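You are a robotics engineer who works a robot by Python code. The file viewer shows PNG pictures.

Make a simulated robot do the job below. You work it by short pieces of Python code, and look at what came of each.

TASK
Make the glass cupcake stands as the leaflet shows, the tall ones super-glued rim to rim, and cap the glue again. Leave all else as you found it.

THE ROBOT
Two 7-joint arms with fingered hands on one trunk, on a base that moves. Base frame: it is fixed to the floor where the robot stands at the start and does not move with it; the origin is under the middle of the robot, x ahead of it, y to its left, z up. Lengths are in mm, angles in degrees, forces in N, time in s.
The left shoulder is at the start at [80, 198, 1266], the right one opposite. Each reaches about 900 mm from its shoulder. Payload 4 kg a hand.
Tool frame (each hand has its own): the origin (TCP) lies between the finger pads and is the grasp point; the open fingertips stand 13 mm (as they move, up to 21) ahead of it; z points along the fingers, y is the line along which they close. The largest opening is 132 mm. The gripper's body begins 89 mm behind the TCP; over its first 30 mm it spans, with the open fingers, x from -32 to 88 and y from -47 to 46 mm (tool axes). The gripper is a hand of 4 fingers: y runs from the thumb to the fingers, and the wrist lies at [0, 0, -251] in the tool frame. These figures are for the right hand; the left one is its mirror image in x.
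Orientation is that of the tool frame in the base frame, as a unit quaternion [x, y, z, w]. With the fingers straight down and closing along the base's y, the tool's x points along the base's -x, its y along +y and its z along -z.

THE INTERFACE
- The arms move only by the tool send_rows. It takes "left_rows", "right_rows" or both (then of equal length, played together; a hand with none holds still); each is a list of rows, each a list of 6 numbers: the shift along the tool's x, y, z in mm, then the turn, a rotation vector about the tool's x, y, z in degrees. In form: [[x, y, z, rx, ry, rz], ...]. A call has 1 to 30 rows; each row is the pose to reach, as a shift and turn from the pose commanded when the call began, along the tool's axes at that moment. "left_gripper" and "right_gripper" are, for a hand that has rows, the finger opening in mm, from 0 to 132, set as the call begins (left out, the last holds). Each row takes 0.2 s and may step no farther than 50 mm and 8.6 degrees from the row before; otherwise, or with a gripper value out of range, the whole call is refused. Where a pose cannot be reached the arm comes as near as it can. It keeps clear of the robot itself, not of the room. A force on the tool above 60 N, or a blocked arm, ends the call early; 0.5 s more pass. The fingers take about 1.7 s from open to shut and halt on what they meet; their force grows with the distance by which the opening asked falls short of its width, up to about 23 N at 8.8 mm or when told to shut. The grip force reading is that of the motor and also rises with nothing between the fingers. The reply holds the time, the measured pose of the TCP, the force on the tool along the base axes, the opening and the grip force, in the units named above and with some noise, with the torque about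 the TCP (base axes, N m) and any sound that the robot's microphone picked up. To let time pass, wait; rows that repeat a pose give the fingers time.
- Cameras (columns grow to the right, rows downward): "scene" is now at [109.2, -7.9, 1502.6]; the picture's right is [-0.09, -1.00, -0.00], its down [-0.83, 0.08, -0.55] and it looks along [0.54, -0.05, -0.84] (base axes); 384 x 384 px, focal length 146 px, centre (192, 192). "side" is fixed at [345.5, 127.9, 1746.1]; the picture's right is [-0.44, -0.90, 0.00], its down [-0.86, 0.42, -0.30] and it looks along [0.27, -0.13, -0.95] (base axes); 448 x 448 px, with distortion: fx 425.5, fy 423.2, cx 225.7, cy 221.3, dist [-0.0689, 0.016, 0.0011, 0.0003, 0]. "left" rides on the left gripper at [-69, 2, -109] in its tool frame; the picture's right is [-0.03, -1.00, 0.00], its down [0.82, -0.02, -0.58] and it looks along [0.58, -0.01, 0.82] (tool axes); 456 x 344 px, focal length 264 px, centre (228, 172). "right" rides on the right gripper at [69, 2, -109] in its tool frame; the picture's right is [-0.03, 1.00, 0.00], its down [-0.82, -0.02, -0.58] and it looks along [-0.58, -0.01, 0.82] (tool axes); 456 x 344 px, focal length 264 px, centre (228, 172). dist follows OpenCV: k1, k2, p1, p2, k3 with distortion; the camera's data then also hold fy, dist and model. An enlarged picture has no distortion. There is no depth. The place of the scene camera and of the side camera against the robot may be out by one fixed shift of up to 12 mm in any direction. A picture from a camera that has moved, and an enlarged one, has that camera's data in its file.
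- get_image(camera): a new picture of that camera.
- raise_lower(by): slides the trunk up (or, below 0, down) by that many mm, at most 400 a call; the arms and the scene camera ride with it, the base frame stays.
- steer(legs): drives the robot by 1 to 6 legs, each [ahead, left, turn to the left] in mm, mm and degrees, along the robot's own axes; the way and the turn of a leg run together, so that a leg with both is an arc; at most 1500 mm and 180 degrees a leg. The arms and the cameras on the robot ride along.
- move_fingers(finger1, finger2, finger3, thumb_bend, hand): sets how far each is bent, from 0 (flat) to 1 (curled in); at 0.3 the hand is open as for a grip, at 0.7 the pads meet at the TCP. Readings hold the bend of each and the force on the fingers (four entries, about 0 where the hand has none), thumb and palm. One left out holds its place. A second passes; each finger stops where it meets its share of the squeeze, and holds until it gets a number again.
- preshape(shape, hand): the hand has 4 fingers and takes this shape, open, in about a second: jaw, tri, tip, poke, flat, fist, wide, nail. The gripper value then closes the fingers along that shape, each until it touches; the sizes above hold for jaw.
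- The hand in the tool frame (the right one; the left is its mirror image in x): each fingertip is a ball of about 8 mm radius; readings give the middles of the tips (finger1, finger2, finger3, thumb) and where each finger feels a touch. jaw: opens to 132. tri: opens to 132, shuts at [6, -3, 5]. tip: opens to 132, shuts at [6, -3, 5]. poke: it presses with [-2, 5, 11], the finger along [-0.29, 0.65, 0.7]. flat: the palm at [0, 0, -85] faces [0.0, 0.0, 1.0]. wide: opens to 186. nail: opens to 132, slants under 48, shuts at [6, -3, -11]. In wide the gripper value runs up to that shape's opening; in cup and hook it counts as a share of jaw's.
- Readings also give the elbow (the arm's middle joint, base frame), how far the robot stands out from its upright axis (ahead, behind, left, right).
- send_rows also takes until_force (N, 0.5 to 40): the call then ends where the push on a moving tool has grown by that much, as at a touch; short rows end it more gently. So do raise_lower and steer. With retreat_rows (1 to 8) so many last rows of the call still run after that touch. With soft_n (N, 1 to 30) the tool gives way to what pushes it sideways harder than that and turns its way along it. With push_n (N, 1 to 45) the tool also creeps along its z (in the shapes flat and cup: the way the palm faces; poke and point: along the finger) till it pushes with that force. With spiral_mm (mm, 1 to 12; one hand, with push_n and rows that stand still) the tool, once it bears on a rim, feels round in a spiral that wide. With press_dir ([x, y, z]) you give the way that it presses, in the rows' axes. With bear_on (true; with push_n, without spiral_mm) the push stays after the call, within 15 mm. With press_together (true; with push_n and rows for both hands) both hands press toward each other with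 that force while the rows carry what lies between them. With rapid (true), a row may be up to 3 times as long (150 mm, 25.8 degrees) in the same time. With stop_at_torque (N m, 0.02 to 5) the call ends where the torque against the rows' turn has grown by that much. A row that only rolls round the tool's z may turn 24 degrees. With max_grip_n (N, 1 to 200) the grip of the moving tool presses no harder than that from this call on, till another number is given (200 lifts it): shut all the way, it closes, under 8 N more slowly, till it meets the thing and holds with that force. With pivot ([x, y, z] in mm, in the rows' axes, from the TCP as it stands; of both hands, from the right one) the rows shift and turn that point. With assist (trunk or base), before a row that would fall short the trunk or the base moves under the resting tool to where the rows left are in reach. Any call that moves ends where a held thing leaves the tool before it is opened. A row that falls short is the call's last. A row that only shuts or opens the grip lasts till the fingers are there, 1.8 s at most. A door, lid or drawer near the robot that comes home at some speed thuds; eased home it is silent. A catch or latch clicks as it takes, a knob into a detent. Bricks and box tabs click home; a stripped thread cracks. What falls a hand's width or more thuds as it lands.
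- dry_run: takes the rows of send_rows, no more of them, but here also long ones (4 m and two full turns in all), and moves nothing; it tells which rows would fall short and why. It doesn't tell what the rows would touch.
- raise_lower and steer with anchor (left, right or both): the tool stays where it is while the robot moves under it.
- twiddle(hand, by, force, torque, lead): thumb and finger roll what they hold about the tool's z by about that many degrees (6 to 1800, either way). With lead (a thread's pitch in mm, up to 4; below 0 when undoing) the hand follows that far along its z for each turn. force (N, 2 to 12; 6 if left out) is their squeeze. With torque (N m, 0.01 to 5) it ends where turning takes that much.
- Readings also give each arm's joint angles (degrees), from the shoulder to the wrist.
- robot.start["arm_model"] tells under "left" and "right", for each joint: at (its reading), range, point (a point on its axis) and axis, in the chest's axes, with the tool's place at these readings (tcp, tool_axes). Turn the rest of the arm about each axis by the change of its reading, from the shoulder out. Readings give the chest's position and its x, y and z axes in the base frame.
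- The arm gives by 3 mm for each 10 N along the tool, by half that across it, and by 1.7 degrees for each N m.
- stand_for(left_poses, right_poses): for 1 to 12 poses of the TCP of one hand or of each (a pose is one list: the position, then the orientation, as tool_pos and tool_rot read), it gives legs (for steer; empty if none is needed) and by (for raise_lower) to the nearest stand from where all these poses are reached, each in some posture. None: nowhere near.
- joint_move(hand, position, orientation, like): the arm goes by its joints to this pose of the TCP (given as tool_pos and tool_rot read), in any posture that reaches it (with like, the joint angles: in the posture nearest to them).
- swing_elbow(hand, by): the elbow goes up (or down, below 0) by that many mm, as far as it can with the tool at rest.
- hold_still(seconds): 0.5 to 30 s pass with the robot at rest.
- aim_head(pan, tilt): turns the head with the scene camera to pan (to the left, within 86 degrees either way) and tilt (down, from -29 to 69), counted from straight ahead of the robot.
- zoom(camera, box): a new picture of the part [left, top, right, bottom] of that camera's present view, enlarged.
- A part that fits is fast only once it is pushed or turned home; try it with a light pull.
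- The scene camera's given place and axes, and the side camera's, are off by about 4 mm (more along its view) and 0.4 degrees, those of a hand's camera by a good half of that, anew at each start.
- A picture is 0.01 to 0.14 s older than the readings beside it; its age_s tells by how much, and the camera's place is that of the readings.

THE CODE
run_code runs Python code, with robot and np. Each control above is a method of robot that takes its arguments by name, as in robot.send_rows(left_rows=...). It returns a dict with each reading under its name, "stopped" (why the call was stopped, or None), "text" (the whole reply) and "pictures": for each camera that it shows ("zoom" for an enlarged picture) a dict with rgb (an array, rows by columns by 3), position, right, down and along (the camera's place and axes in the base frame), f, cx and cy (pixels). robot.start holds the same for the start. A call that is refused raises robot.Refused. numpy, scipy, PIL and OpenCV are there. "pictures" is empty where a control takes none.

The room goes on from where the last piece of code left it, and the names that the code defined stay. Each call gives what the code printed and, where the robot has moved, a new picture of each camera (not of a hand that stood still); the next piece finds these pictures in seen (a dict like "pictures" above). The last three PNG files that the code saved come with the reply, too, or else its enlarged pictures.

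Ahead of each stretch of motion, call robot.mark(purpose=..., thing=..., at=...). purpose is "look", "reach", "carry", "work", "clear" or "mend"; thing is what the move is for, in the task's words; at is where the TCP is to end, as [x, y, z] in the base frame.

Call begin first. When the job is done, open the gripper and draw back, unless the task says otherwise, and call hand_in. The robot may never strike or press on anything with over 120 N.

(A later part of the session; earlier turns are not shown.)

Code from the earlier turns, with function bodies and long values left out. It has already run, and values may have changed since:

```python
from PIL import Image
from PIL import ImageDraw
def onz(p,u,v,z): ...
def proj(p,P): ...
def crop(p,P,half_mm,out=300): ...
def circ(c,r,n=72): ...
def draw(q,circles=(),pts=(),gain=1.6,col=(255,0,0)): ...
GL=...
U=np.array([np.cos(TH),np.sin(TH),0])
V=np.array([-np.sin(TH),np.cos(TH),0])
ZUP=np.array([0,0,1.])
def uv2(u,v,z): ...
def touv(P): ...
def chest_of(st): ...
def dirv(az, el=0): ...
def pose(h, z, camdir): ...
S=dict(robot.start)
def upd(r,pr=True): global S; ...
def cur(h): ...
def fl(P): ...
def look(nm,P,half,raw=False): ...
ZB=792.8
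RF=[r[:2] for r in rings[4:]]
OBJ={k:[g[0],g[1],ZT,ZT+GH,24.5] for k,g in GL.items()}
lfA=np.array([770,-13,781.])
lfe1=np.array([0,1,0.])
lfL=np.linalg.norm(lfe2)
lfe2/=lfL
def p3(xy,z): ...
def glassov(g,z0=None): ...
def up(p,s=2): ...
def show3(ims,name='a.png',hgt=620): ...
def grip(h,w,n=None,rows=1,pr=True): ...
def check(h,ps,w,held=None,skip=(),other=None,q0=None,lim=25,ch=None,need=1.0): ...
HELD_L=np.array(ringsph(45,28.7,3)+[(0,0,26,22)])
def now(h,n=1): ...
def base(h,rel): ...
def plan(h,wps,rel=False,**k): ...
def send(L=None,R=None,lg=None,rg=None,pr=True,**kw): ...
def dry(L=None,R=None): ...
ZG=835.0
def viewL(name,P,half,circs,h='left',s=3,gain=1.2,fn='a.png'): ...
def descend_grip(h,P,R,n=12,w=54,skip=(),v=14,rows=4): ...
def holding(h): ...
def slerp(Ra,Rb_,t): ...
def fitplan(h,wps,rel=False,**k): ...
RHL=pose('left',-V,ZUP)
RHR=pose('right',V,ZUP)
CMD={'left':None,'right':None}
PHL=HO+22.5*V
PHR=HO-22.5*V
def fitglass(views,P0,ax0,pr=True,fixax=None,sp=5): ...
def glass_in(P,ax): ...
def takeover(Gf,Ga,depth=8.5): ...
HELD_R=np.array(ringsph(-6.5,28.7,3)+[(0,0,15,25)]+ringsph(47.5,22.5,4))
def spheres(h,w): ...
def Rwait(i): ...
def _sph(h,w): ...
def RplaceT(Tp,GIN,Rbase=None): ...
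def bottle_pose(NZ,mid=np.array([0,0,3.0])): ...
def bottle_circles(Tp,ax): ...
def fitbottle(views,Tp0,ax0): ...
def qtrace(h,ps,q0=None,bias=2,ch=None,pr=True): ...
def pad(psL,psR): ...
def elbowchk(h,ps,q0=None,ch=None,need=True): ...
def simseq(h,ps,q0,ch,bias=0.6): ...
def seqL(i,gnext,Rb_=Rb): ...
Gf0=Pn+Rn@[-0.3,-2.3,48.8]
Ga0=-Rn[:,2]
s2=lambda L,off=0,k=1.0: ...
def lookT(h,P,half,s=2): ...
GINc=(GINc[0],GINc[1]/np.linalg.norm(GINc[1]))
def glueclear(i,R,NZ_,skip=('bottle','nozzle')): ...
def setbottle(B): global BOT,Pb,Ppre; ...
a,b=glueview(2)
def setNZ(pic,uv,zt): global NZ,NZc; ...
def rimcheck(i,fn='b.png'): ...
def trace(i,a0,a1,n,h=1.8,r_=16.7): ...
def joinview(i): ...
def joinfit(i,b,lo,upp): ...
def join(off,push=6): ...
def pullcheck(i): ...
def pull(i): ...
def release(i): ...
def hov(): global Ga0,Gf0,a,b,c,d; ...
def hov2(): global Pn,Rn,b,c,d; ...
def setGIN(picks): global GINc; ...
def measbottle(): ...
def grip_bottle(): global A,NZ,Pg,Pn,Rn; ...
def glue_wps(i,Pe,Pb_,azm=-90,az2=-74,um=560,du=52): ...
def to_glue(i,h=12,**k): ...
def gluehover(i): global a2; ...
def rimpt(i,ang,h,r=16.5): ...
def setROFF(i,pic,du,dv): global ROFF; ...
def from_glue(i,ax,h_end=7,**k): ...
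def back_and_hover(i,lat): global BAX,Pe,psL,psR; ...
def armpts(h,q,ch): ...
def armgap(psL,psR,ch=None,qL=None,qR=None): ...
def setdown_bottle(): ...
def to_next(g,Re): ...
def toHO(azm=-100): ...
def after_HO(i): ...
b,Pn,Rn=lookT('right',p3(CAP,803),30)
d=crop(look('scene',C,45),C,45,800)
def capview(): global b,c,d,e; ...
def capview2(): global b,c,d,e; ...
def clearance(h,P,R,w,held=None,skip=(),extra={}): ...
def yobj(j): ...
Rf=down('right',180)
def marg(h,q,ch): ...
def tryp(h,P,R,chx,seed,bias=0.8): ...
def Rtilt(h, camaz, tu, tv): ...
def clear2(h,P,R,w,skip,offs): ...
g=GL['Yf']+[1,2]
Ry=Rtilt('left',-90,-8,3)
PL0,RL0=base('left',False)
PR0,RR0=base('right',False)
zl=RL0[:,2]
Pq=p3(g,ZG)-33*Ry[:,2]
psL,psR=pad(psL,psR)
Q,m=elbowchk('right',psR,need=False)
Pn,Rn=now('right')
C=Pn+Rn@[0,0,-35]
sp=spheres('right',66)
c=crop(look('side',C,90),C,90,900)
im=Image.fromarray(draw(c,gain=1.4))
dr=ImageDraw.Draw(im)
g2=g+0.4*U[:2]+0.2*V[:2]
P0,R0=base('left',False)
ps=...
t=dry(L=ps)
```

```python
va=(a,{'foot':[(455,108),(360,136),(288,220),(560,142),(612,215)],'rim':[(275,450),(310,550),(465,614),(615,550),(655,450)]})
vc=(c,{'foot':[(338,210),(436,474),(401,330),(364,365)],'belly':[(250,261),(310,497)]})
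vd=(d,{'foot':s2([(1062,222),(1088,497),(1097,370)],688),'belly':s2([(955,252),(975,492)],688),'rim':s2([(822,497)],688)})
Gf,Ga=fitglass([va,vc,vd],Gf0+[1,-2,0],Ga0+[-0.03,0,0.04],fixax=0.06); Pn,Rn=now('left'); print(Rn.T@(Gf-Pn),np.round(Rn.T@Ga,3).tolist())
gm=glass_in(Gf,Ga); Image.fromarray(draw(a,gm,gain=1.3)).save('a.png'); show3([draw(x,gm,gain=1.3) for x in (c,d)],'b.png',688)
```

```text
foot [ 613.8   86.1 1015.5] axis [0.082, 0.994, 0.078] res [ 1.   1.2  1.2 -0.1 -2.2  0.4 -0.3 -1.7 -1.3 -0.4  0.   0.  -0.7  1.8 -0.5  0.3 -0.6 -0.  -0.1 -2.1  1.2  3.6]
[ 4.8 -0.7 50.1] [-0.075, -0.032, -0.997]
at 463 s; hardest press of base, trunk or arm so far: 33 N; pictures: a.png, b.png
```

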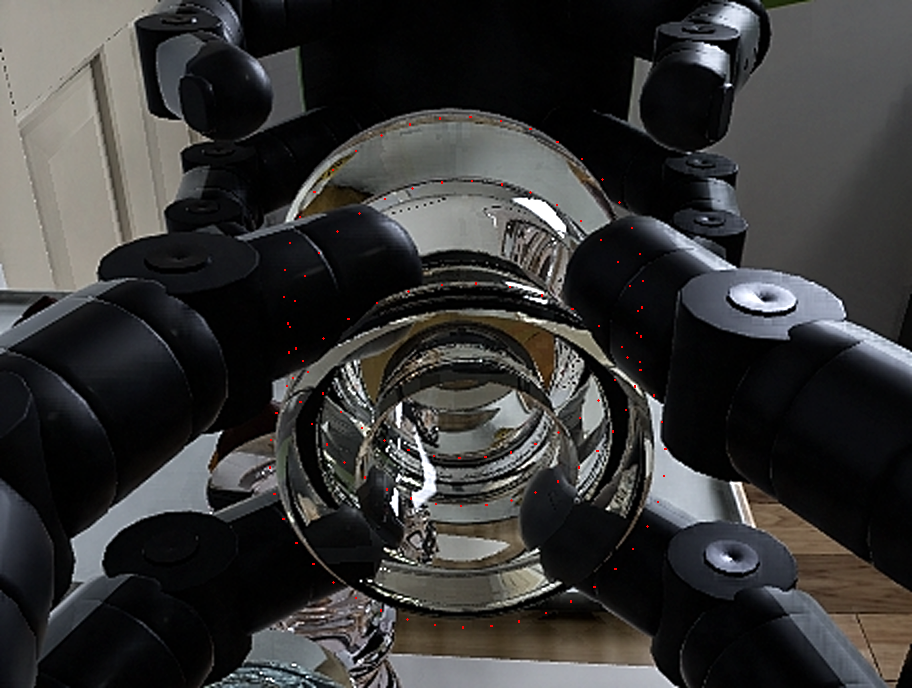

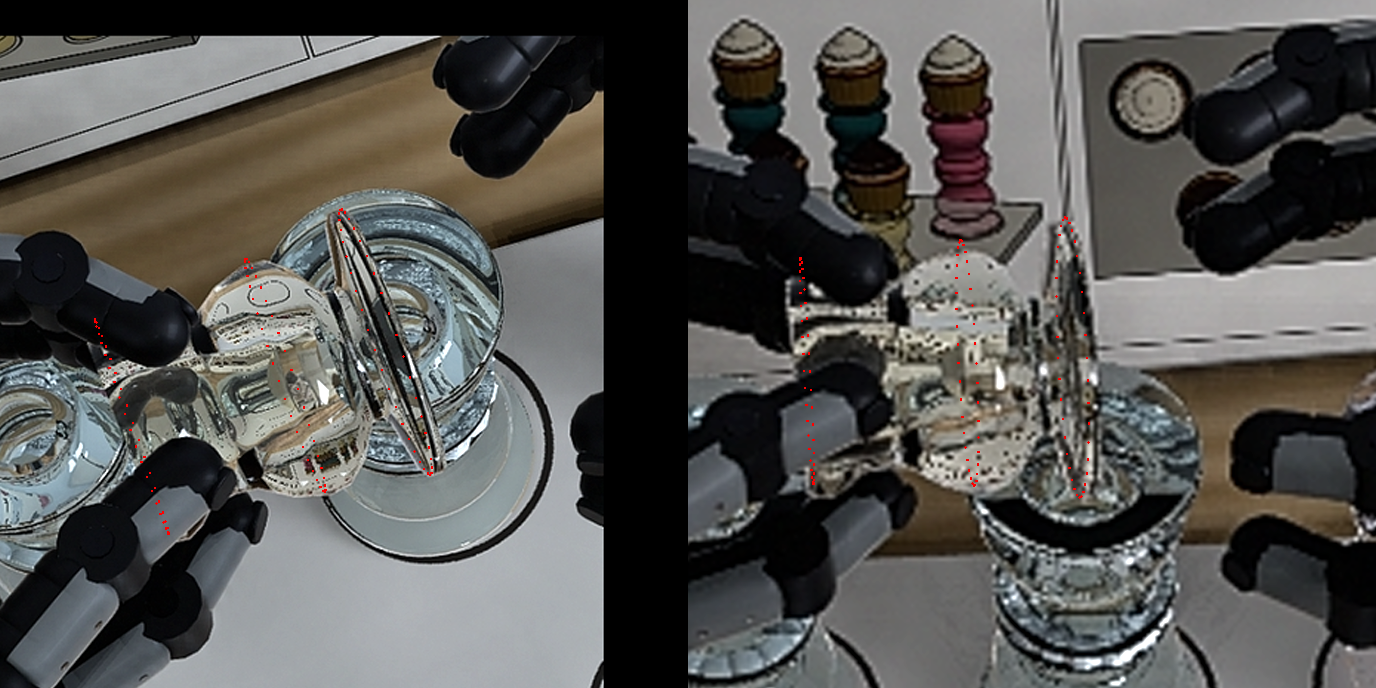

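```python
Gf=Gf+[0.3,0,0.5]
robot.mark(purpose='reach',thing='yellow glass, hand-over to turn it upside down',at=fl(Gf+8.5*Ga))
takeover(Gf,Ga); assert holding('right')
robot.mark(purpose='clear',thing='yellow glass, handed over',at=fl(PHL))
grip('left',56); hov2()
```

```text
target [ 614.8   94.5 1016.6] got [ 614.8   94.7 1015.5]
t 467.3 stopped None | chest z 1327.7
  l [ 618.5  135.9 1020.7] z [0.003, -1.0, 0.001] F [0.1, -0.7, -0.2] w 21.3 gf 12.1 q [10, -5, 73, 7, 131, -124, 29]
  r [ 614.6   95.  1015.4] z [-0.025, 0.997, 0.073] F [0.1, 0.1, 0.0] w 33.4 gf 8.4 q [10, 0, 66, 7, 136, -127, 28]
   left_mean force [0.62, 0.02, -1.36]
   left_touch [[-14.2, 9.2, 11.9], [14.4, 13.3, 9.1], [14.0, -18.9, 11.0], [-14.4, -19.0, 0.8]]
   right_mean force [-0.47, 0.12, -0.05]
   right_touch [[16.4, 19.6, 4.5], [-14.7, 18.3, 3.8], [-13.6, -21.2, 6.9], [16.0, -23.5, -4.1]]
   hardest press of base, trunk or arm so far 33 N
   tips [[17.6, 21.9, 5.2], [-18.1, 20.0, 3.8], [-17.7, -23.0, 5.5], [19.7, -25.2, 5.6]] ff [7.9, 6.2, 7.5, 0.0, 6.8, 0.1]
t 468.8 stopped None | chest z 1327.7
  l [ 618.3  136.  1020.6] z [-0.001, -1.0, 0.003] F [0.7, 0.1, -0.1] w 57.0 gf 0.1 q [10, -4, 73, 7, 131, -124, 29]
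  r [ 614.8   94.9 1015.6] z [-0.026, 0.997, 0.074] F [0.0, 0.4, 0.1] w 33.6 gf 8.9 q [10, 0, 66, 7, 136, -127, 28]
   left_mean force [0.15, -0.52, -0.03]
   right_mean force [-0.17, 0.44, -0.01]
   right_touch [[15.9, 21.3, 4.2], [-14.9, 19.9, 3.0], [-14.8, -21.1, 6.1], [16.0, -23.0, -2.6]]
   hardest press of base, trunk or arm so far 33 N
   tips [[-17.7, 36.2, 4.9], [18.2, 36.3, 5.0], [17.7, -35.9, 5.4], [-19.8, -36.8, 4.7]] ff [0.1, 0.0, 0.0, 0.1, 0.1, 0.1]
at 469 s; hardest press of base, trunk or arm so far: 33 N; pictures: scene, right, left, side, b.png, a.png
```

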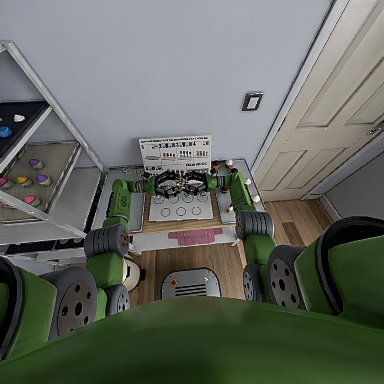

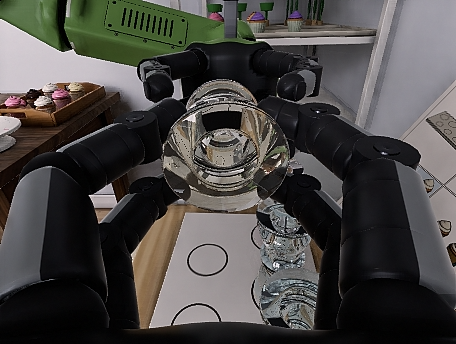

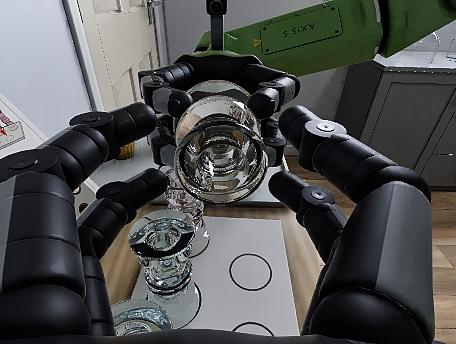

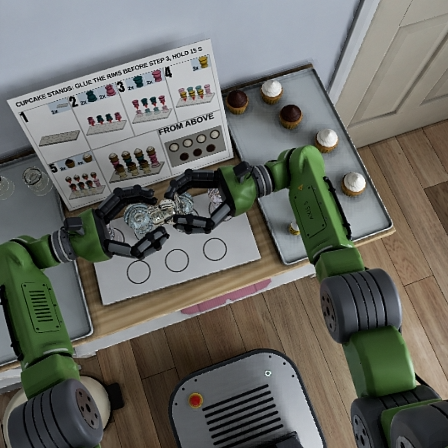

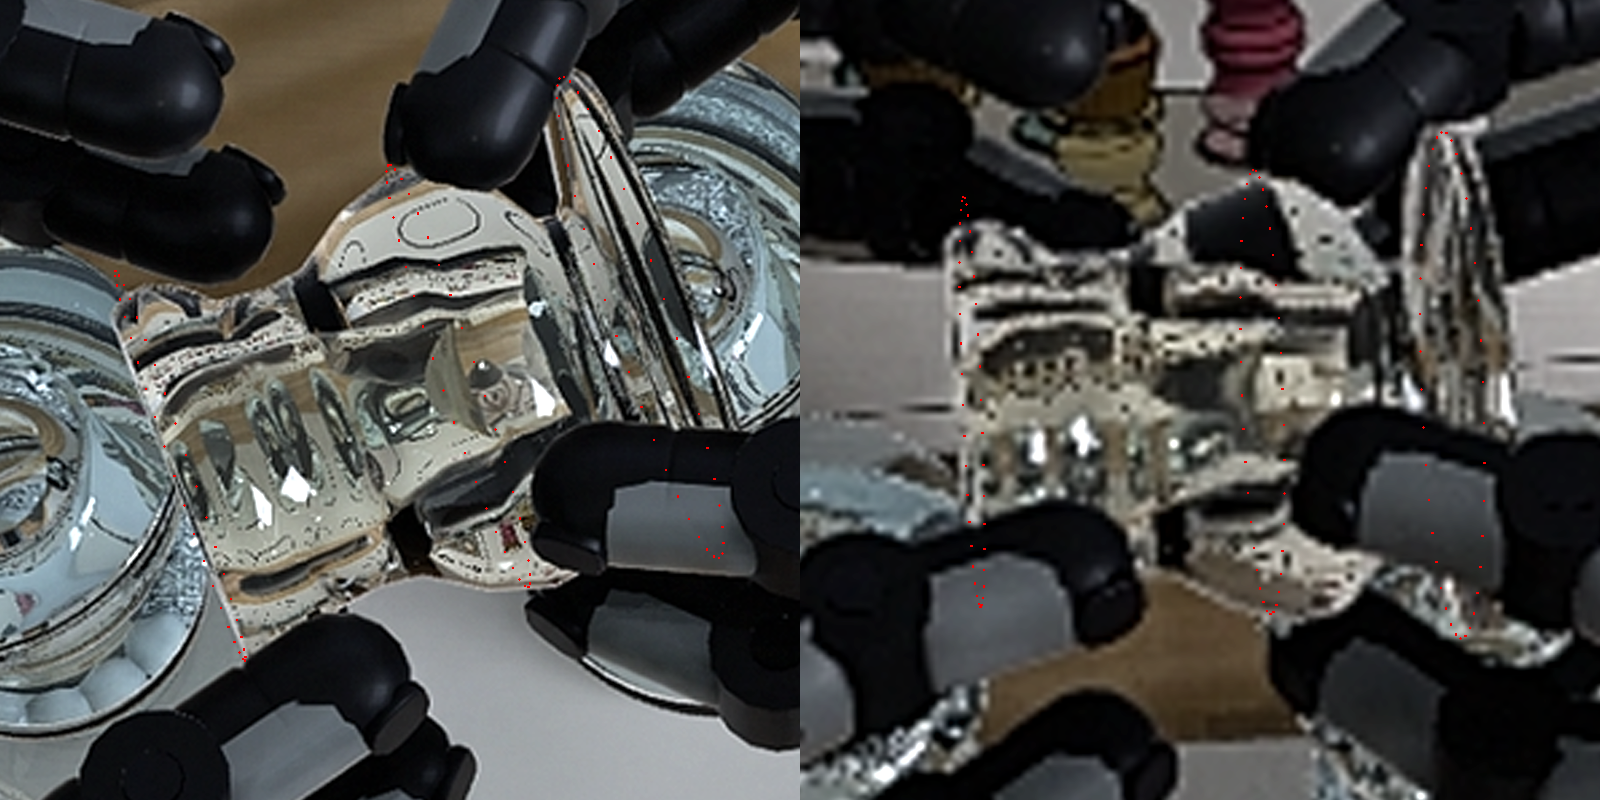

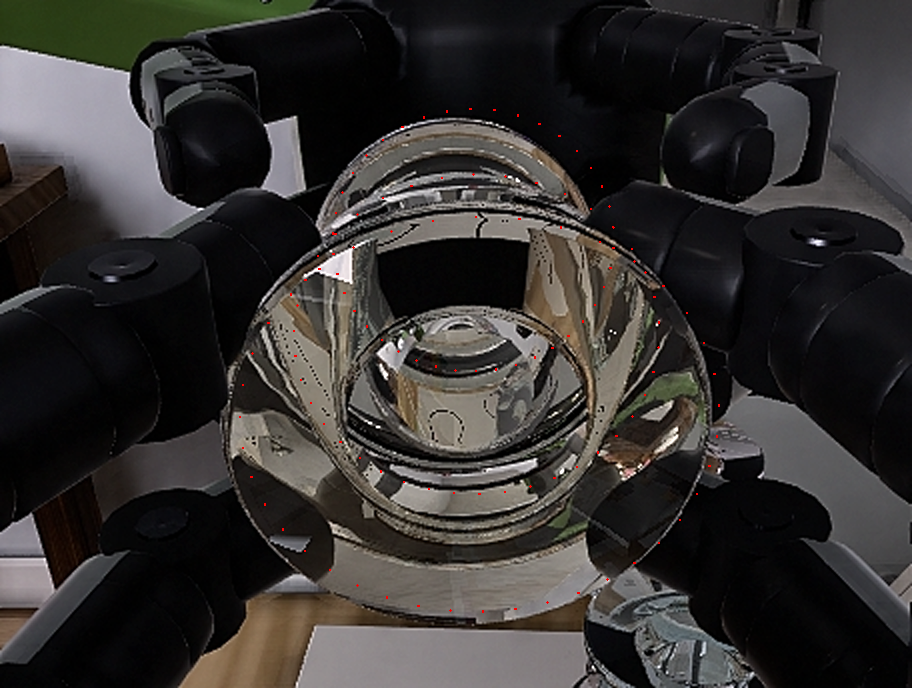

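```python
setGIN({'foot':[(467,202),(222,440),(467,622),(712,440),(280,280),(660,285),(295,565),(655,560)],'rim':[(452,118),(362,155),(545,155),(318,215),(585,205)]})
def to_ring(j):
    PR0,RR0=base('right',False); Ph,Rh=RplaceT(p3(RF[j],ZB+12),GINc,Rf)
    return fitplan('right',[(PR0-26*V,RR0,9),((PR0-26*V)*0.45+p3(RF[j],1000)*0.55-12*U,slerp(RR0,Rh,0.55),30),(Ph+[0,0,95]-8*U,Rh,30),(Ph+[0,0,25],Rh,22),(Ph,Rh,11)])
psR=to_ring(2)
RY2=Rtilt('left',-112,5,6); gY2=GL['Y2']+[1,1.5]
PL0,RL0=base('left',False)
Lw=p3(gY2,ZG)-33*RY2[:,2]-126*U-45*U+28*V+[0,0,25]
psL=fitplan('left',[(PL0+42*V,RL0,14),(uv2(640,370,1005),pose('left',dirv(-95,-35),ZUP),30),(Lw+[0,0,40],RY2,30),(Lw,RY2,20)])
psL,psR=pad(psL,psR)
check('left',psL,56,other=('right',-33,psR),need=None); check('right',psR,33,HELD_R,other=('left',56,psL),need=None)
elbowchk('left',psL); Q,m=elbowchk('right',psR,need=False); print(np.round(m)); armgap(psL,psR); t=dry(L=psL,R=psR)
```

```text
foot [ 616.2   82.5 1013.8] axis [0.033, 0.997, 0.071] res [ 0.1  0.  -0.2  0.1  0.1 -0.5 -0.3  1.2  0.1 -0.2 -0.4  0.8  0.3]
[  0.7   2.2 -12.3] [-0.003, -0.052, 0.999]
 check left 25 rows; ik (0.0, 0.0, 24) q [  15.1   19.5   37.3   46.6   50.6 -124.3    7.3] {'otherhand': (9.5, 0, 0)}
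 check right 25 rows; ik (0.0, 0.0, 24) q [ -15.4   -9.3   49.4   65.5   51.7 -132.6  -24.9] {'table': (17.8, 24, 42), 'board': (7.5, 24, 42), 'otherhand': (9.5, 0, 43)}
    left minJ2 -4 at 0; trunk margin 42 at 0 [67.0, 196.0, -167.0] |J6|min 124 end [15, 19, 38, 46, 50, -124, 7]
    right minJ2 -11 at 17; trunk margin 38 at 16 [49.0, 203.0, -165.0] |J6|min 128 end [-15, 0, 30, 80, 58, -141, -18]
[51. 52. 54. 57. 63. 67. 70. 70. 69. 66. 62. 58. 52. 47. 43. 39. 38. 39. 42. 44. 47. 48. 49. 50. 50.]
    arm gap 187 at row 0 (np.int64(29), np.int64(29))
 dry: every row is in reach
at 469 s; hardest press of base, trunk or arm so far: 33 N; pictures: scene, side
```

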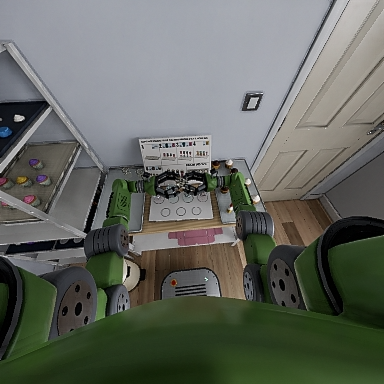

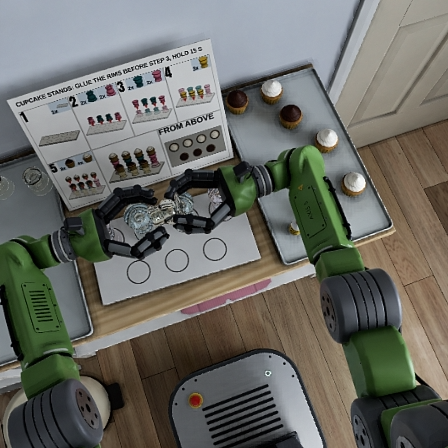

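```python
robot.mark(purpose='carry',thing='yellow glass, upside down to the right front ring',at=fl(psR[-1][0]))
r=send(L=psL,R=psR,lg=52); assert holding('right')
def ringview(j):
    global b,c,d,Pn,Rn,rg_
    C=p3(RF[j],ZB); b,Pn,Rn=lookT('right',C+[0,0,8],48,s=2); c=crop(look('side',C+[0,0,20],60),C+[0,0,20],60,700); d=crop(look('scene',C+[0,0,20],60),C+[0,0,20],60,700)
    gm=glass_in(Pn+Rn@GINc[0],Rn@GINc[1]); lo=[circ(C,31,60)]
    def dd(x):
        y=dict(x); y['rgb']=draw(x,gm,gain=1.3); return draw(y,lo,gain=1,col=(0,255,0))
    Image.fromarray(dd(b)).save('a.png'); show3([dd(c),dd(d)],'b.png',700); print('rim',Pn+Rn@(GINc[0]+60.3*GINc[1]),'ring',RF[j])
ringview(2)
```

```text
t 474.8 stopped None | chest z 1328.4
  l [737.8 411.3 893. ] z [0.089, -0.105, -0.99] F [-1.0, -0.2, -0.1] w 52.1 gf 0.0 q [15, 20, 34, 51, 52, -126, 9]
  r [568.7  47.3 851.4] z [-0.003, 0.046, -0.999] F [-1.2, 0.1, -0.2] w 32.7 gf 8.2 q [-16, -13, 58, 58, 48, -128, -28]
   right_touch [[15.8, 21.2, 3.1], [-14.5, 21.3, 1.2], [-13.6, -20.4, 9.1], [15.9, -23.1, -3.1]]
   hardest press of base, trunk or arm so far 33 N
rim [568.7  47.2 802.1] ring [568.1  47.3]
at 475 s; hardest press of base, trunk or arm so far: 33 N; pictures: scene, right, left, side, a.png, b.png
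```

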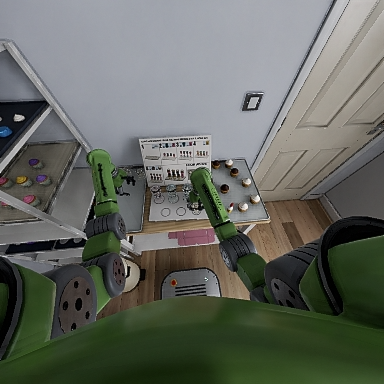

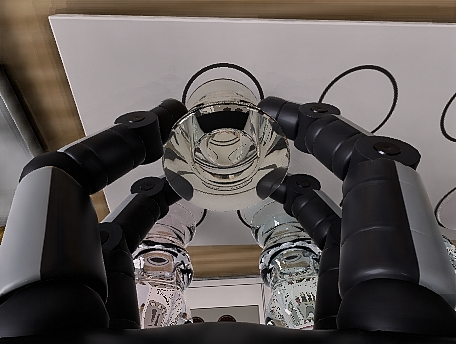

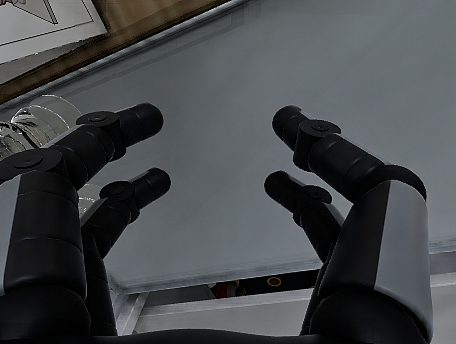

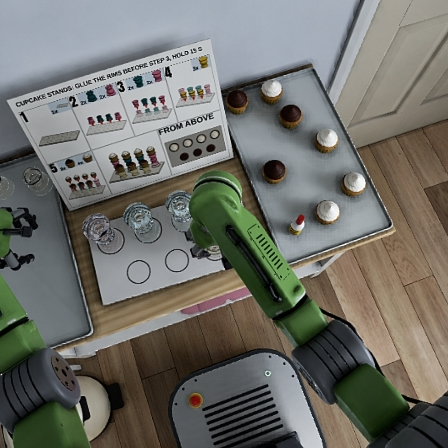

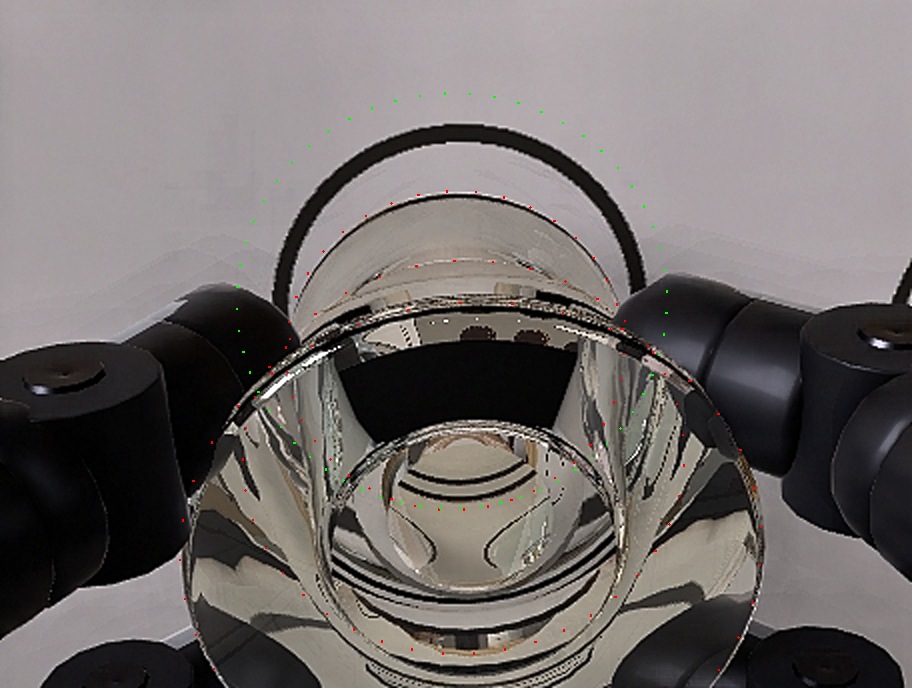

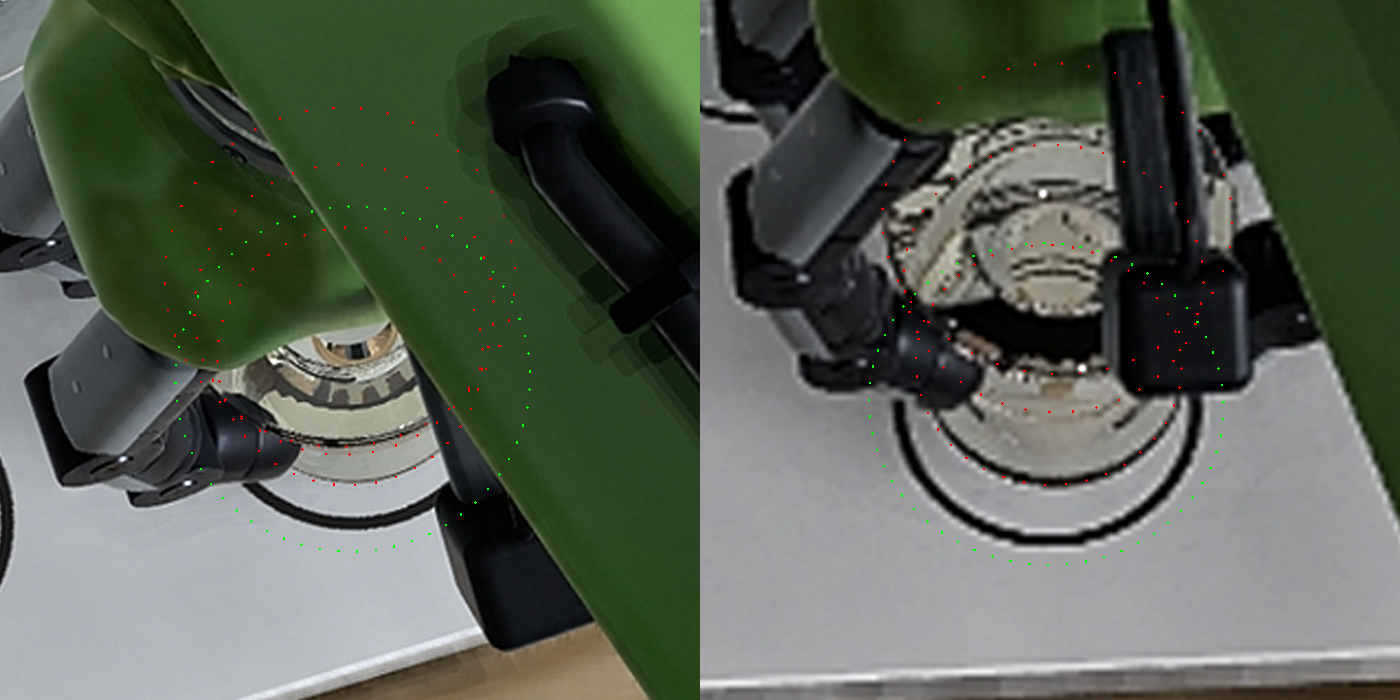

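```python
def setyellow(j,duv):
    P0,R0=base('right',False); Pt=P0+duv[0]*U+duv[1]*V
    robot.mark(purpose='carry',thing='yellow glass, set down on its ring',at=fl(Pt-[0,0,11]))
    r=send(R=plan('right',[(Pt-[0,0,5],R0,4),(Pt-[0,0,18],R0,2)],W=1),until_force=3.5); assert r['stopped']
    robot.mark(purpose='clear',thing='yellow glass on its ring',at=S['right_tool_pos'])
    grip('right',62); CMD['right']=None; OBJ.update(yobj(j))
    C=p3(RF[j],ZB); b,Pn,Rn=lookT('right',C+[0,0,25],55,s=2); Image.fromarray(draw(b,gain=1.3)).save('a.png')
setyellow(2,(0.6,1.1))
def leave_ring(dest,Rdest):
    PR0,RR0=base('right',False)
    return fitplan('right',[(PR0+[0,0,32],RR0,9),(PR0+[0,0,95]-6*U,RR0,24),((PR0+dest)/2*[1,1,0]+[0,0,1005],slerp(RR0,Rdest,0.45),30),(dest,Rdest,24)])
psR=leave_ring(PHR-45*V,RHR); check('right',psR,62,other=('left',52,[cur('left')]),need=None); elbowchk('right',psR); dry(R=psR)
print(touv(S['chest position']),S['stands out'])
```

```text
t 476.6 stopped stopped in row 6 (right hand): the force on the tool changed by as much as was asked; the commanded pose now lies on the row's line, as far along as the tool got | chest z 1328.4
  l [737.6 411.3 893. ] z [0.089, -0.105, -0.99] F [-0.2, -0.4, 0.1] w 52.1 gf 0.1 q [15, 20, 34, 51, 52, -126, 9]
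  r [569.7  46.7 841.9] z [-0.001, 0.048, -0.999] F [0.0, 0.4, 1.8] w 32.7 gf 8.4 q [-16, -12, 57, 57, 47, -126, -30]
   right_touch [[15.9, 20.7, 4.0], [-14.4, 21.2, 0.5], [-14.7, -20.5, 8.0], [16.2, -22.5, -2.7]]
   hardest press of base, trunk or arm so far 33 N
   stopped in row 6 (right hand) the force on the tool changed by as much as was asked; the commanded pose now lies on the row's line, as far along as the tool got
t 477.9 stopped None | chest z 1328.4
  l [737.7 411.4 893. ] z [0.089, -0.105, -0.99] F [-0.3, 0.3, -0.9] w 52.1 gf 0.1 q [15, 20, 34, 51, 52, -126, 9]
  r [569.6  46.7 841.5] z [-0.003, 0.048, -0.999] F [0.6, -0.1, 1.1] w 62.6 gf 0.0 q [-16, -12, 57, 57, 47, -126, -30]
   left_mean force [0.16, 0.02, -0.07]
   right_mean force [0.19, 0.07, 0.41]
   hardest press of base, trunk or arm so far 33 N
   tips [[17.9, 39.5, 4.5], [-17.4, 39.2, 5.3], [-18.1, -39.4, 5.1], [19.1, -39.6, 4.9]] ff [0.0, 0.0, 0.1, 0.1, 0.0, 0.1]
   right cmd [569.9  47.3 841.3] meas-cmd [-0.3 -0.6  0.2] rot [-0.22, -0.07, 0.23]
 check right 23 rows; ik (0.0, 0.0, 22) q [  15.9   -1.8   64.    16.7  136.3 -133.5   37.8] {'T3f': (24.7, 0, 3), 'F2': (7.8, 0, 10), 'F2f': (3.8, 2, 10)}
    right minJ2 -17 at 6; trunk margin 34 at 7 [35.0, 208.0, -162.0] |J6|min 126 end [16, 0, 72, 2, 134, -133, 32]
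 dry: every row is in reach
[  85.9  181.9 1328.4] [676.0, 275.0, 395.0, 280.0]
at 478 s; hardest press of base, trunk or arm so far: 33 N; pictures: scene, right, side, a.png
```

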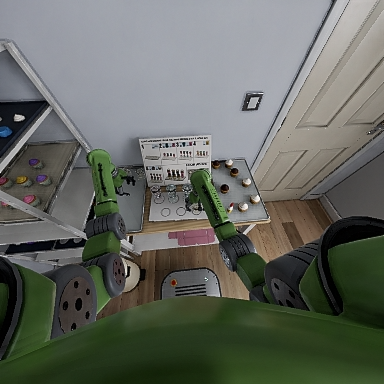

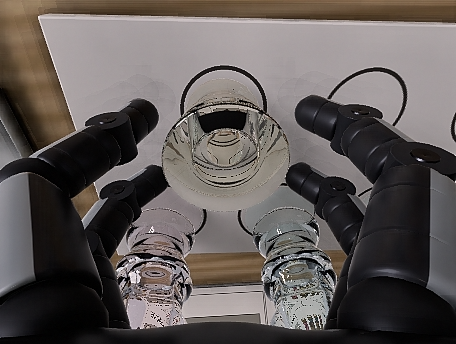

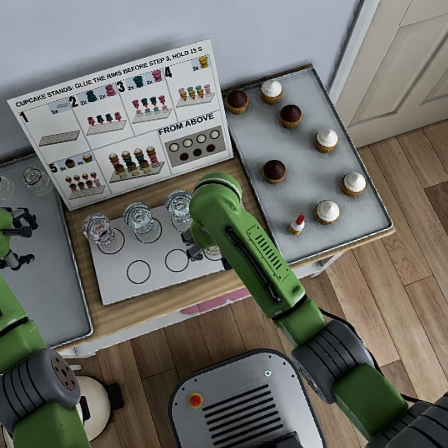

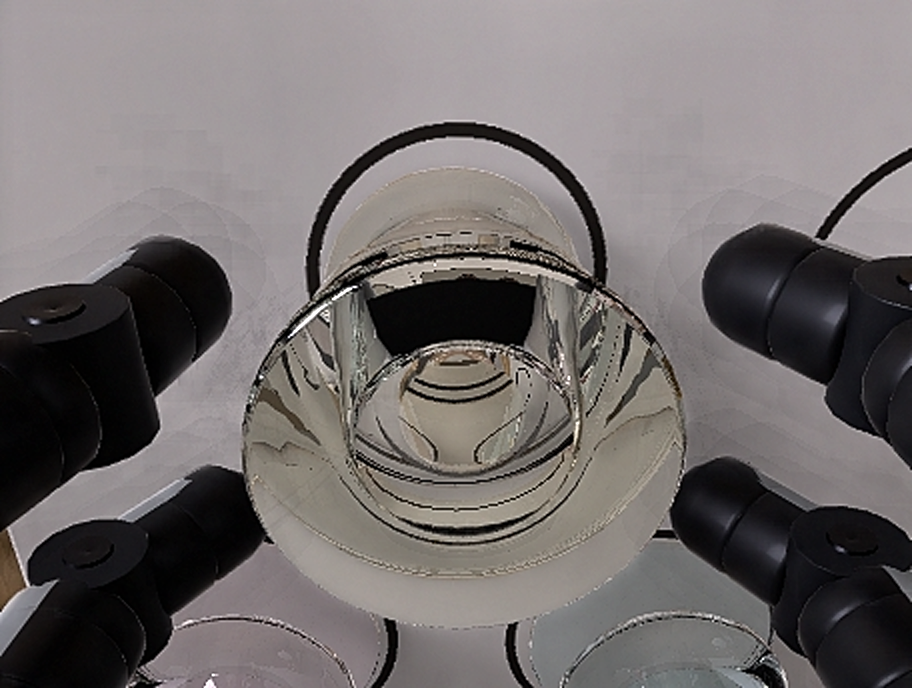

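```python
robot.mark(purpose='clear',thing='yellow glass on its ring',at=fl(PHR-45*V))
r=send(R=psR)
# what the arms sweep during the drive
for h,w in(('left',52),('right',62)):
    P_,R_=cur(h); chx=chest_of(S)
    for s_ in(40,80,124):
        check(h,[(P_+s_*U,R_)],w,ch=(chx[0]+s_*U,chx[1]),need=8,lim=45)
robot.mark(purpose='reach',thing='far yellow glass by the leaflet',at=fl(cur('left')[0]+120*U))
r=upd(robot.steer(legs=[[120,0,0]])); CMD['left']=CMD['right']=None
print(touv(S['chest position']),S['robot x, y, heading'])
Cc=p3(RF[2],820); c=crop(look('side',Cc,70),Cc,70,700); e=up(look('left',p3(gY2,850),90),2)
show3([draw(c,[circ((*RF[2],ZB+60),28.8,50)],gain=1.3),draw(e,glassov(gY2),gain=1.3)],'b.png',688)
```

```text
t 482.8 stopped None | chest z 1324.0
  l [737.6 410.9 893.2] z [0.089, -0.105, -0.99] F [0.2, -1.0, 0.5] w 52.1 gf 0.0 q [15, 19, 37, 48, 52, -126, 9]
  r [ 609.7   46.3 1020.7] z [-0.002, 1.0, 0.0] F [-1.2, 0.5, 0.1] w 62.4 gf 0.1 q [16, -1, 73, 2, 135, -133, 33]
   hardest press of base, trunk or arm so far 33 N
 check left 1 rows; ik (0.0, 0.0, 0) q [  14.9   19.4   37.2   47.5   51.4 -125.4    8.4] {}
 check left 1 rows; ik (0.0, 0.0, 0) q [  14.9   19.4   37.2   47.5   51.4 -125.4    8.4] {}
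 check left 1 rows; ik (0.0, 0.0, 0) q [  14.9   19.4   37.2   47.5   51.4 -125.4    8.4] {'leaflet': (39.1, 0, 6), 'Y2': (42.4, 0, 15)}
 check right 1 rows; ik (0.0, 0.0, 0) q [  15.9   -1.    69.8    7.4  135.4 -133.4   34.8] {}
 check right 1 rows; ik (0.0, 0.0, 0) q [  15.9   -1.    69.8    7.4  135.4 -133.4   34.8] {}
 check right 1 rows; ik (0.0, 0.0, 0) q [  15.9   -1.    69.8    7.4  135.4 -133.4   34.8] {}
t 484.7 stopped None | chest z 1324.0
  l [857.4 398.5 889.6] z [0.088, -0.106, -0.99] F [-0.2, -0.4, 0.9] w 52.0 gf 0.1 q [15, 19, 37, 48, 52, -126, 9]
  r [ 729.8   33.2 1020.6] z [0.0, 1.0, -0.002] F [0.5, -0.1, -0.5] w 62.4 gf 0.0 q [16, -1, 73, 2, 135, -133, 33]
   hardest press of base, trunk or arm so far 33 N
[ 207.3  182.4 1324. ] [219.1, 158.5, -6.0]
at 485 s; hardest press of base, trunk or arm so far: 33 N; pictures: scene, right, left, side, b.png
```

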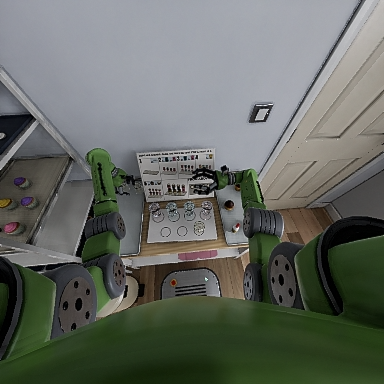

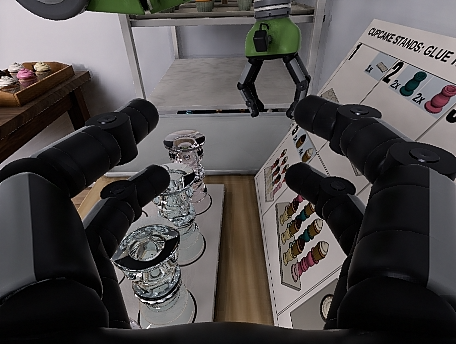

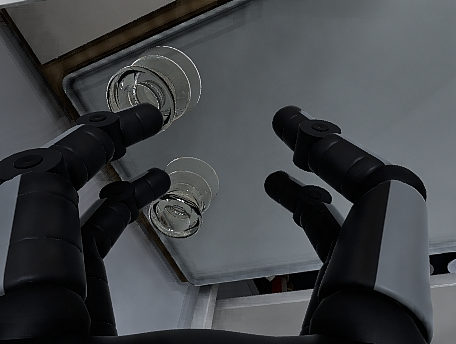

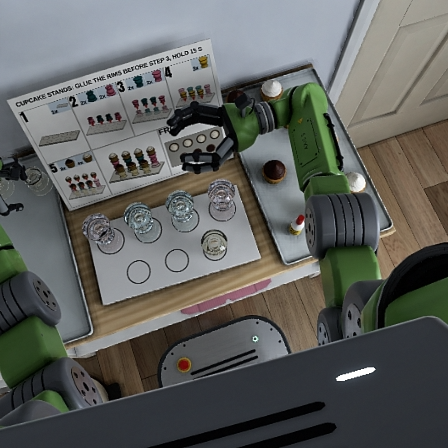

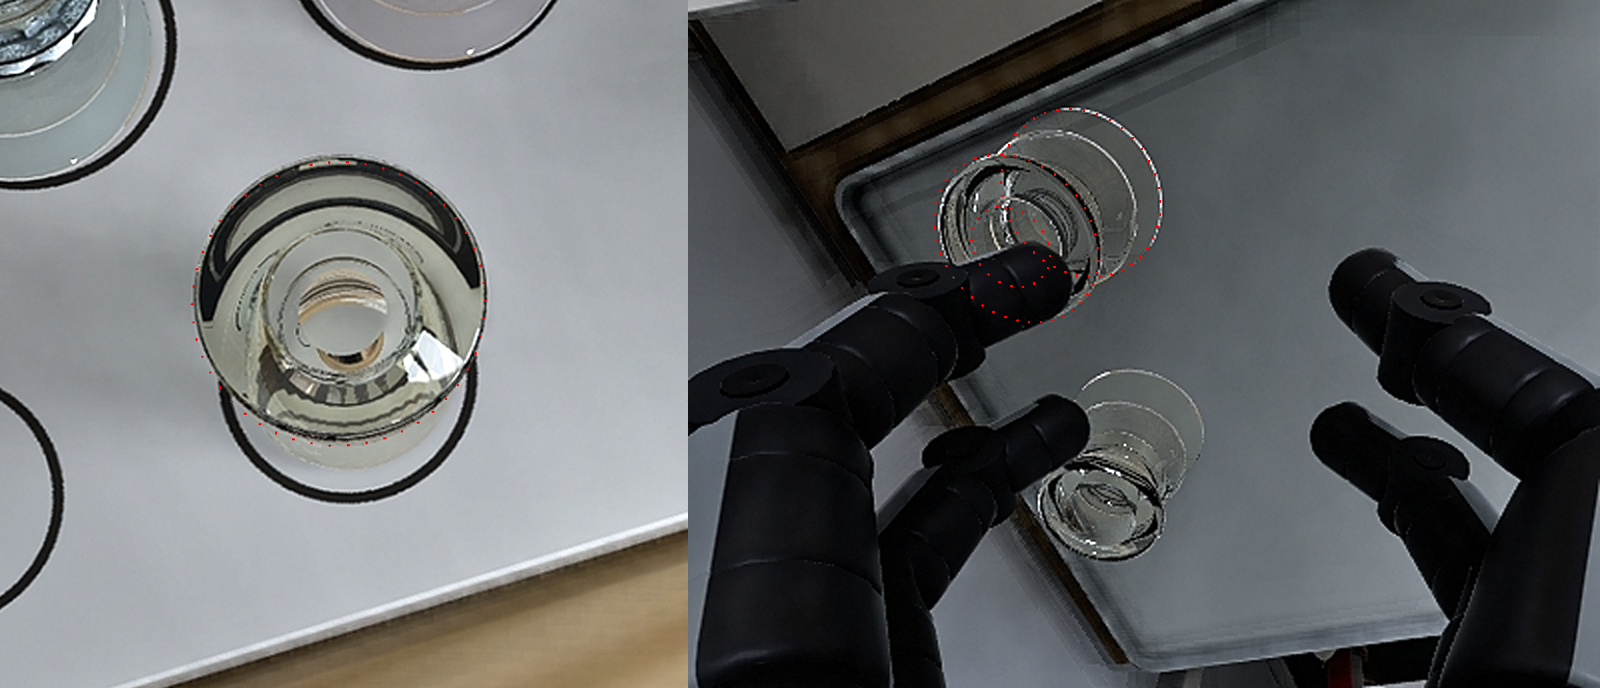

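```python
Pq=p3(gY2,ZG)-33*RY2[:,2]
ps=fitplan('left',[(Pq+[0,0,10]+6*V-10*U,RY2,18),(Pq,RY2,12)]); check('left',ps,52,need=10); elbowchk('left',ps); t=dry(L=ps); assert 'every row' in t
robot.mark(purpose='reach',thing='yellow glass by the leaflet',at=fl(Pq))
r=send(L=ps)
A=viewL('',p3(gY2,825),50,glassov(gY2),s=2)
C=uv2(850,420,930); c=crop(look('scene',C,120),C,120,800); e=up(look('right',C,120),2)
edge=[np.array([lfA+lfe1*a_+lfe2*b_ for b_ in np.linspace(0,lfL,30)]) for a_ in(0,421)]; edge=[np.array([uv2(*p_) for p_ in E]) for E in edge]
show3([draw(x,edge,gain=1.3) for x in (c,e)],'b.png',700)
```

```text
left cmd [856.1 398.  892.7] meas-cmd [ 1.3  0.5 -3.1] rot [-0.02, 0.07, -0.02]
 check left 6 rows; ik (0.0, 0.0, 5) q [  10.8   34.    24.1   37.1   43.1 -111.3    3.3] {'leaflet': (22.0, 5, 9), 'Y2': (14.9, 5, 0)}
    left minJ2 20 at 0; trunk margin 99 at 0 [134.0, 212.0, -158.0] |J6|min 112 end [11, 34, 23, 38, 43, -112, 4]
 dry: every row is in reach
t 486.5 stopped None | chest z 1323.5
  l [904.7 364.1 867.4] z [0.089, -0.105, -0.99] F [0.2, -0.6, -0.3] w 52.1 gf 0.1 q [11, 34, 23, 38, 43, -111, 3]
  r [ 727.6   33.5 1020.5] z [0.001, 1.0, -0.001] F [0.4, 0.6, 0.6] w 62.4 gf 0.0 q [16, -1, 73, 3, 135, -133, 33]
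   hardest press of base, trunk or arm so far 33 N
at 487 s; hardest press of base, trunk or arm so far: 33 N; pictures: scene, right, left, side, a.png, b.png
```

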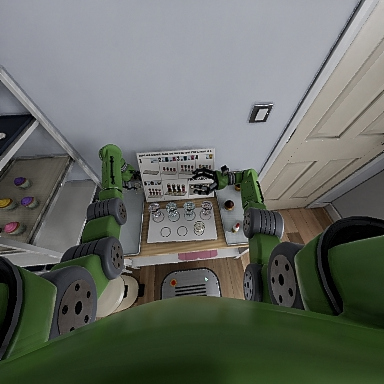

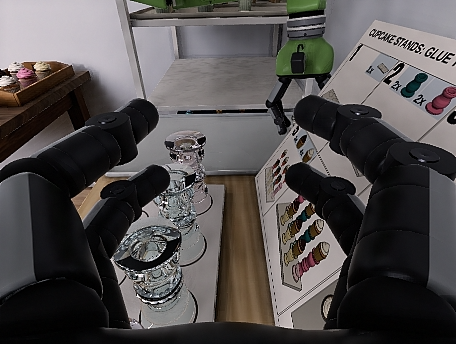

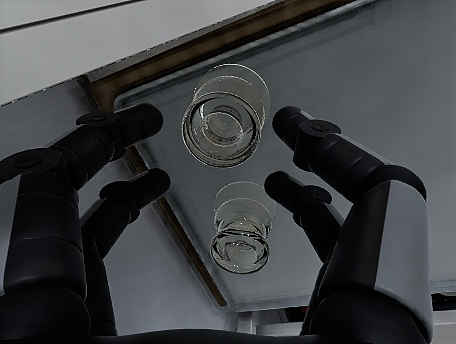

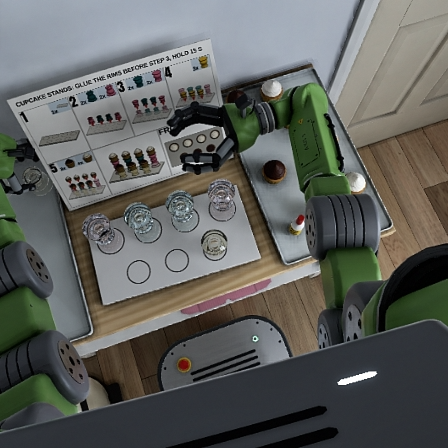

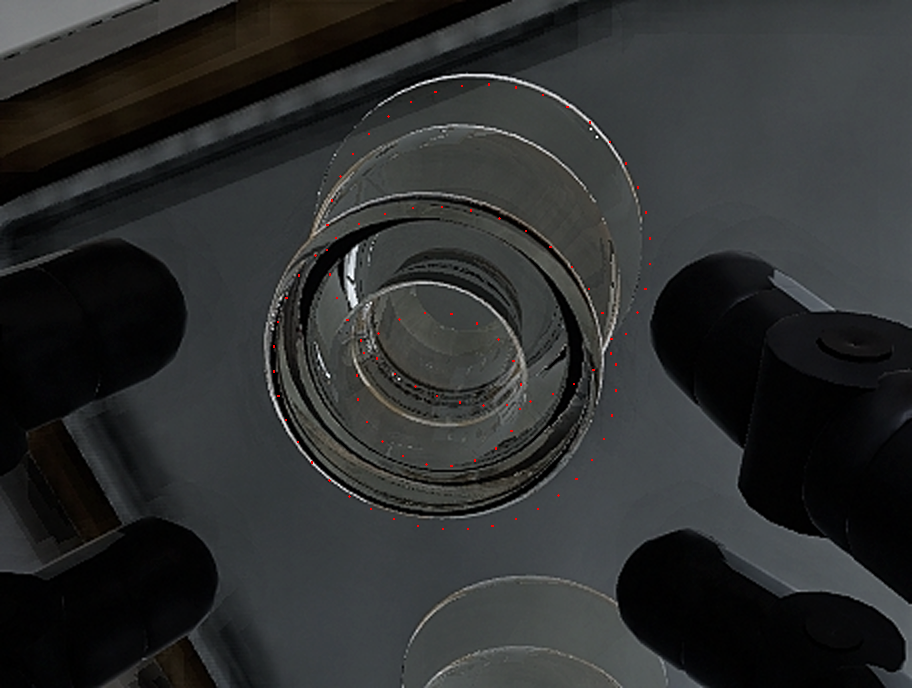

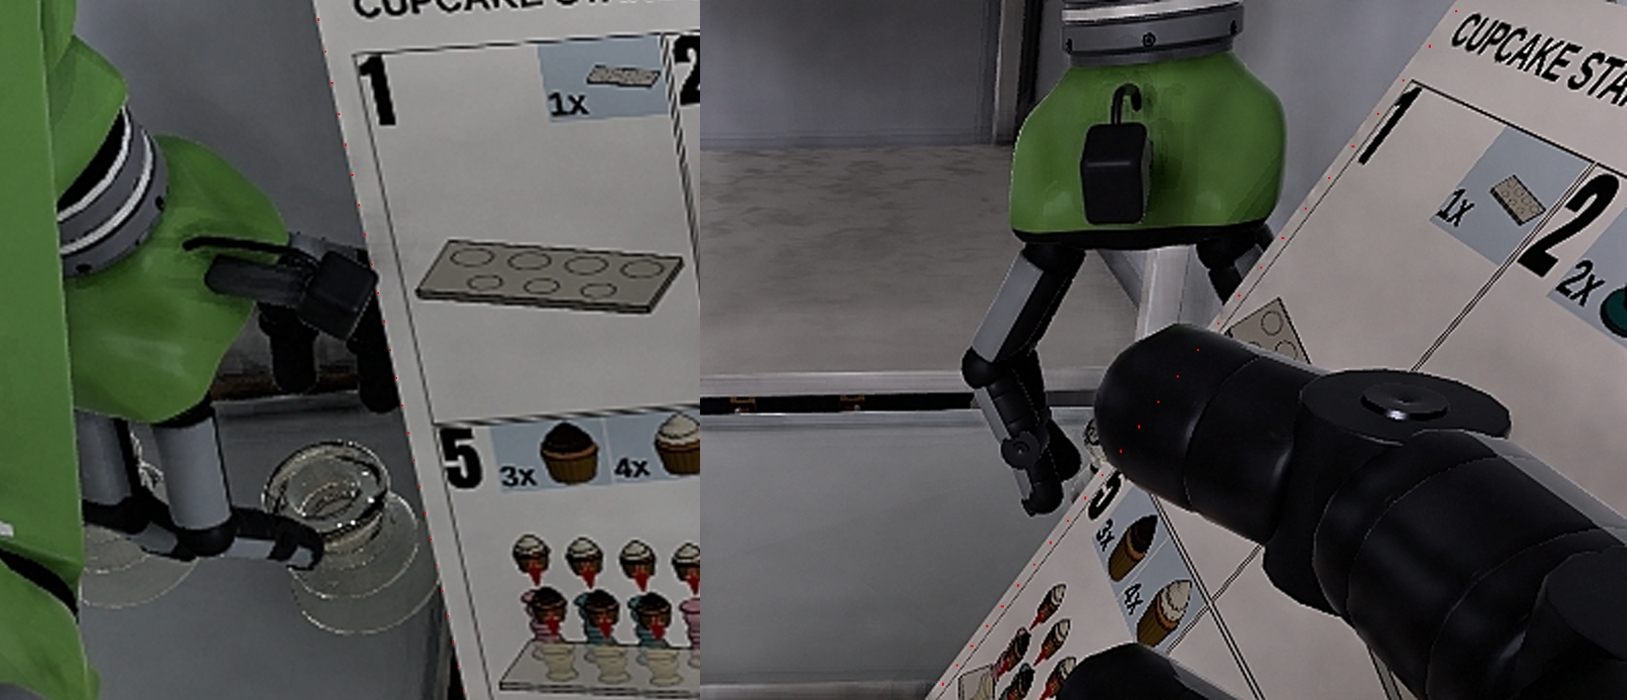

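```python
def shiftxy(pic,P,du,dv):
    u_,v_=proj(pic,P)[0]; return np.array(onz(pic,u_+du,v_+dv,P[2]))[:2]
g2=shiftxy(A,p3(gY2,838),-10,-10); print(g2-gY2)
Pg_=p3(g2,830)-5*RY2[:,2]
sp=spheres('left',52); Cw=Pg_+sp[:,:3]@RY2.T; uvw=np.array([touv(x) for x in Cw]); k_=(uvw[:,0]>870)&(uvw[:,2]<1060); print('min v far side',(uvw[k_,1]-sp[k_,3]).min())
assert (uvw[k_,1]-sp[k_,3]).min()>412
robot.mark(purpose='reach',thing='yellow glass by the leaflet',at=fl(Pg_))
descend_grip('left',Pg_,RY2,w=52,skip=('Y2',),rows=6); assert holding('left')
del OBJ['Y2']
PHL0,PHR0=PHL.copy(),PHR.copy(); PHL=PHL0+120*U; PHR=PHR0+120*U
P0,R0=base('left',False)
ps=fitplan('left',[(P0+[0,0,22]+3*V,R0,12),(P0+[0,0,70]+12*V-60*U,R0,28),(uv2(745,440,975),pose('left',dirv(-95,-62),ZUP),36),(uv2(725,310,1012),pose('left',dirv(-90,-25),ZUP),40),(PHL,RHL,30)])
check('left',ps,24,HELD_L,other=('right',62,[cur('right')]),need=None); elbowchk('left',ps); t=dry(L=ps)
```

```text
[ 0.6 -1.8]
min v far side 414.27203586830456
 check left 5 rows; ik (0.0, 0.0, 4) q [  10.3   38.8   15.7   34.9   39.1 -103.2   -0.8] {'leaflet': (20.1, 2, 9)}
t 490.5 stopped None | chest z 1323.5
  l [908.6 360.6 833.6] z [0.087, -0.105, -0.991] F [-0.5, 1.8, 0.1] w 23.2 gf 8.2 q [10, 38, 17, 35, 39, -103, -1]
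  r [ 727.7   33.5 1020.5] z [-0.004, 1.0, -0.002] F [-0.1, -0.6, 0.0] w 62.4 gf 0.1 q [16, -1, 73, 3, 135, -133, 33]
   left_mean force [0.05, 0.31, 0.06]
   left_touch [[-14.4, 11.2, 4.3], [13.9, 13.0, 3.9], [14.0, -17.7, 13.5], [-15.3, -17.9, -2.9]]
   right_mean force [0.0, -0.02, 0.17]
   hardest press of base, trunk or arm so far 33 N
   tips [[-17.9, 14.5, 4.1], [17.6, 14.4, 3.5], [18.2, -19.9, 5.3], [-19.7, -18.7, 4.1]] ff [8.2, 7.2, 8.8, 0.0, 7.3, 0.1]
 check left 18 rows; ik (0.0, 0.0, 17) q [   9.5   -4.8   61.3   26.6  131.9 -123.8   36. ] {'table': (4.7, 0, 34), 'lips': (5.0, 0, 31), 'leaflet': (17.2, 3, 7)}
    left minJ2 -5 at 15; trunk margin 38 at 15 [63.0, 194.0, -167.0] |J6|min 104 end [9, -5, 66, 20, 131, -124, 34]
 dry: every row is in reach
at 490 s; hardest press of base, trunk or arm so far: 33 N; pictures: scene, left, side
```

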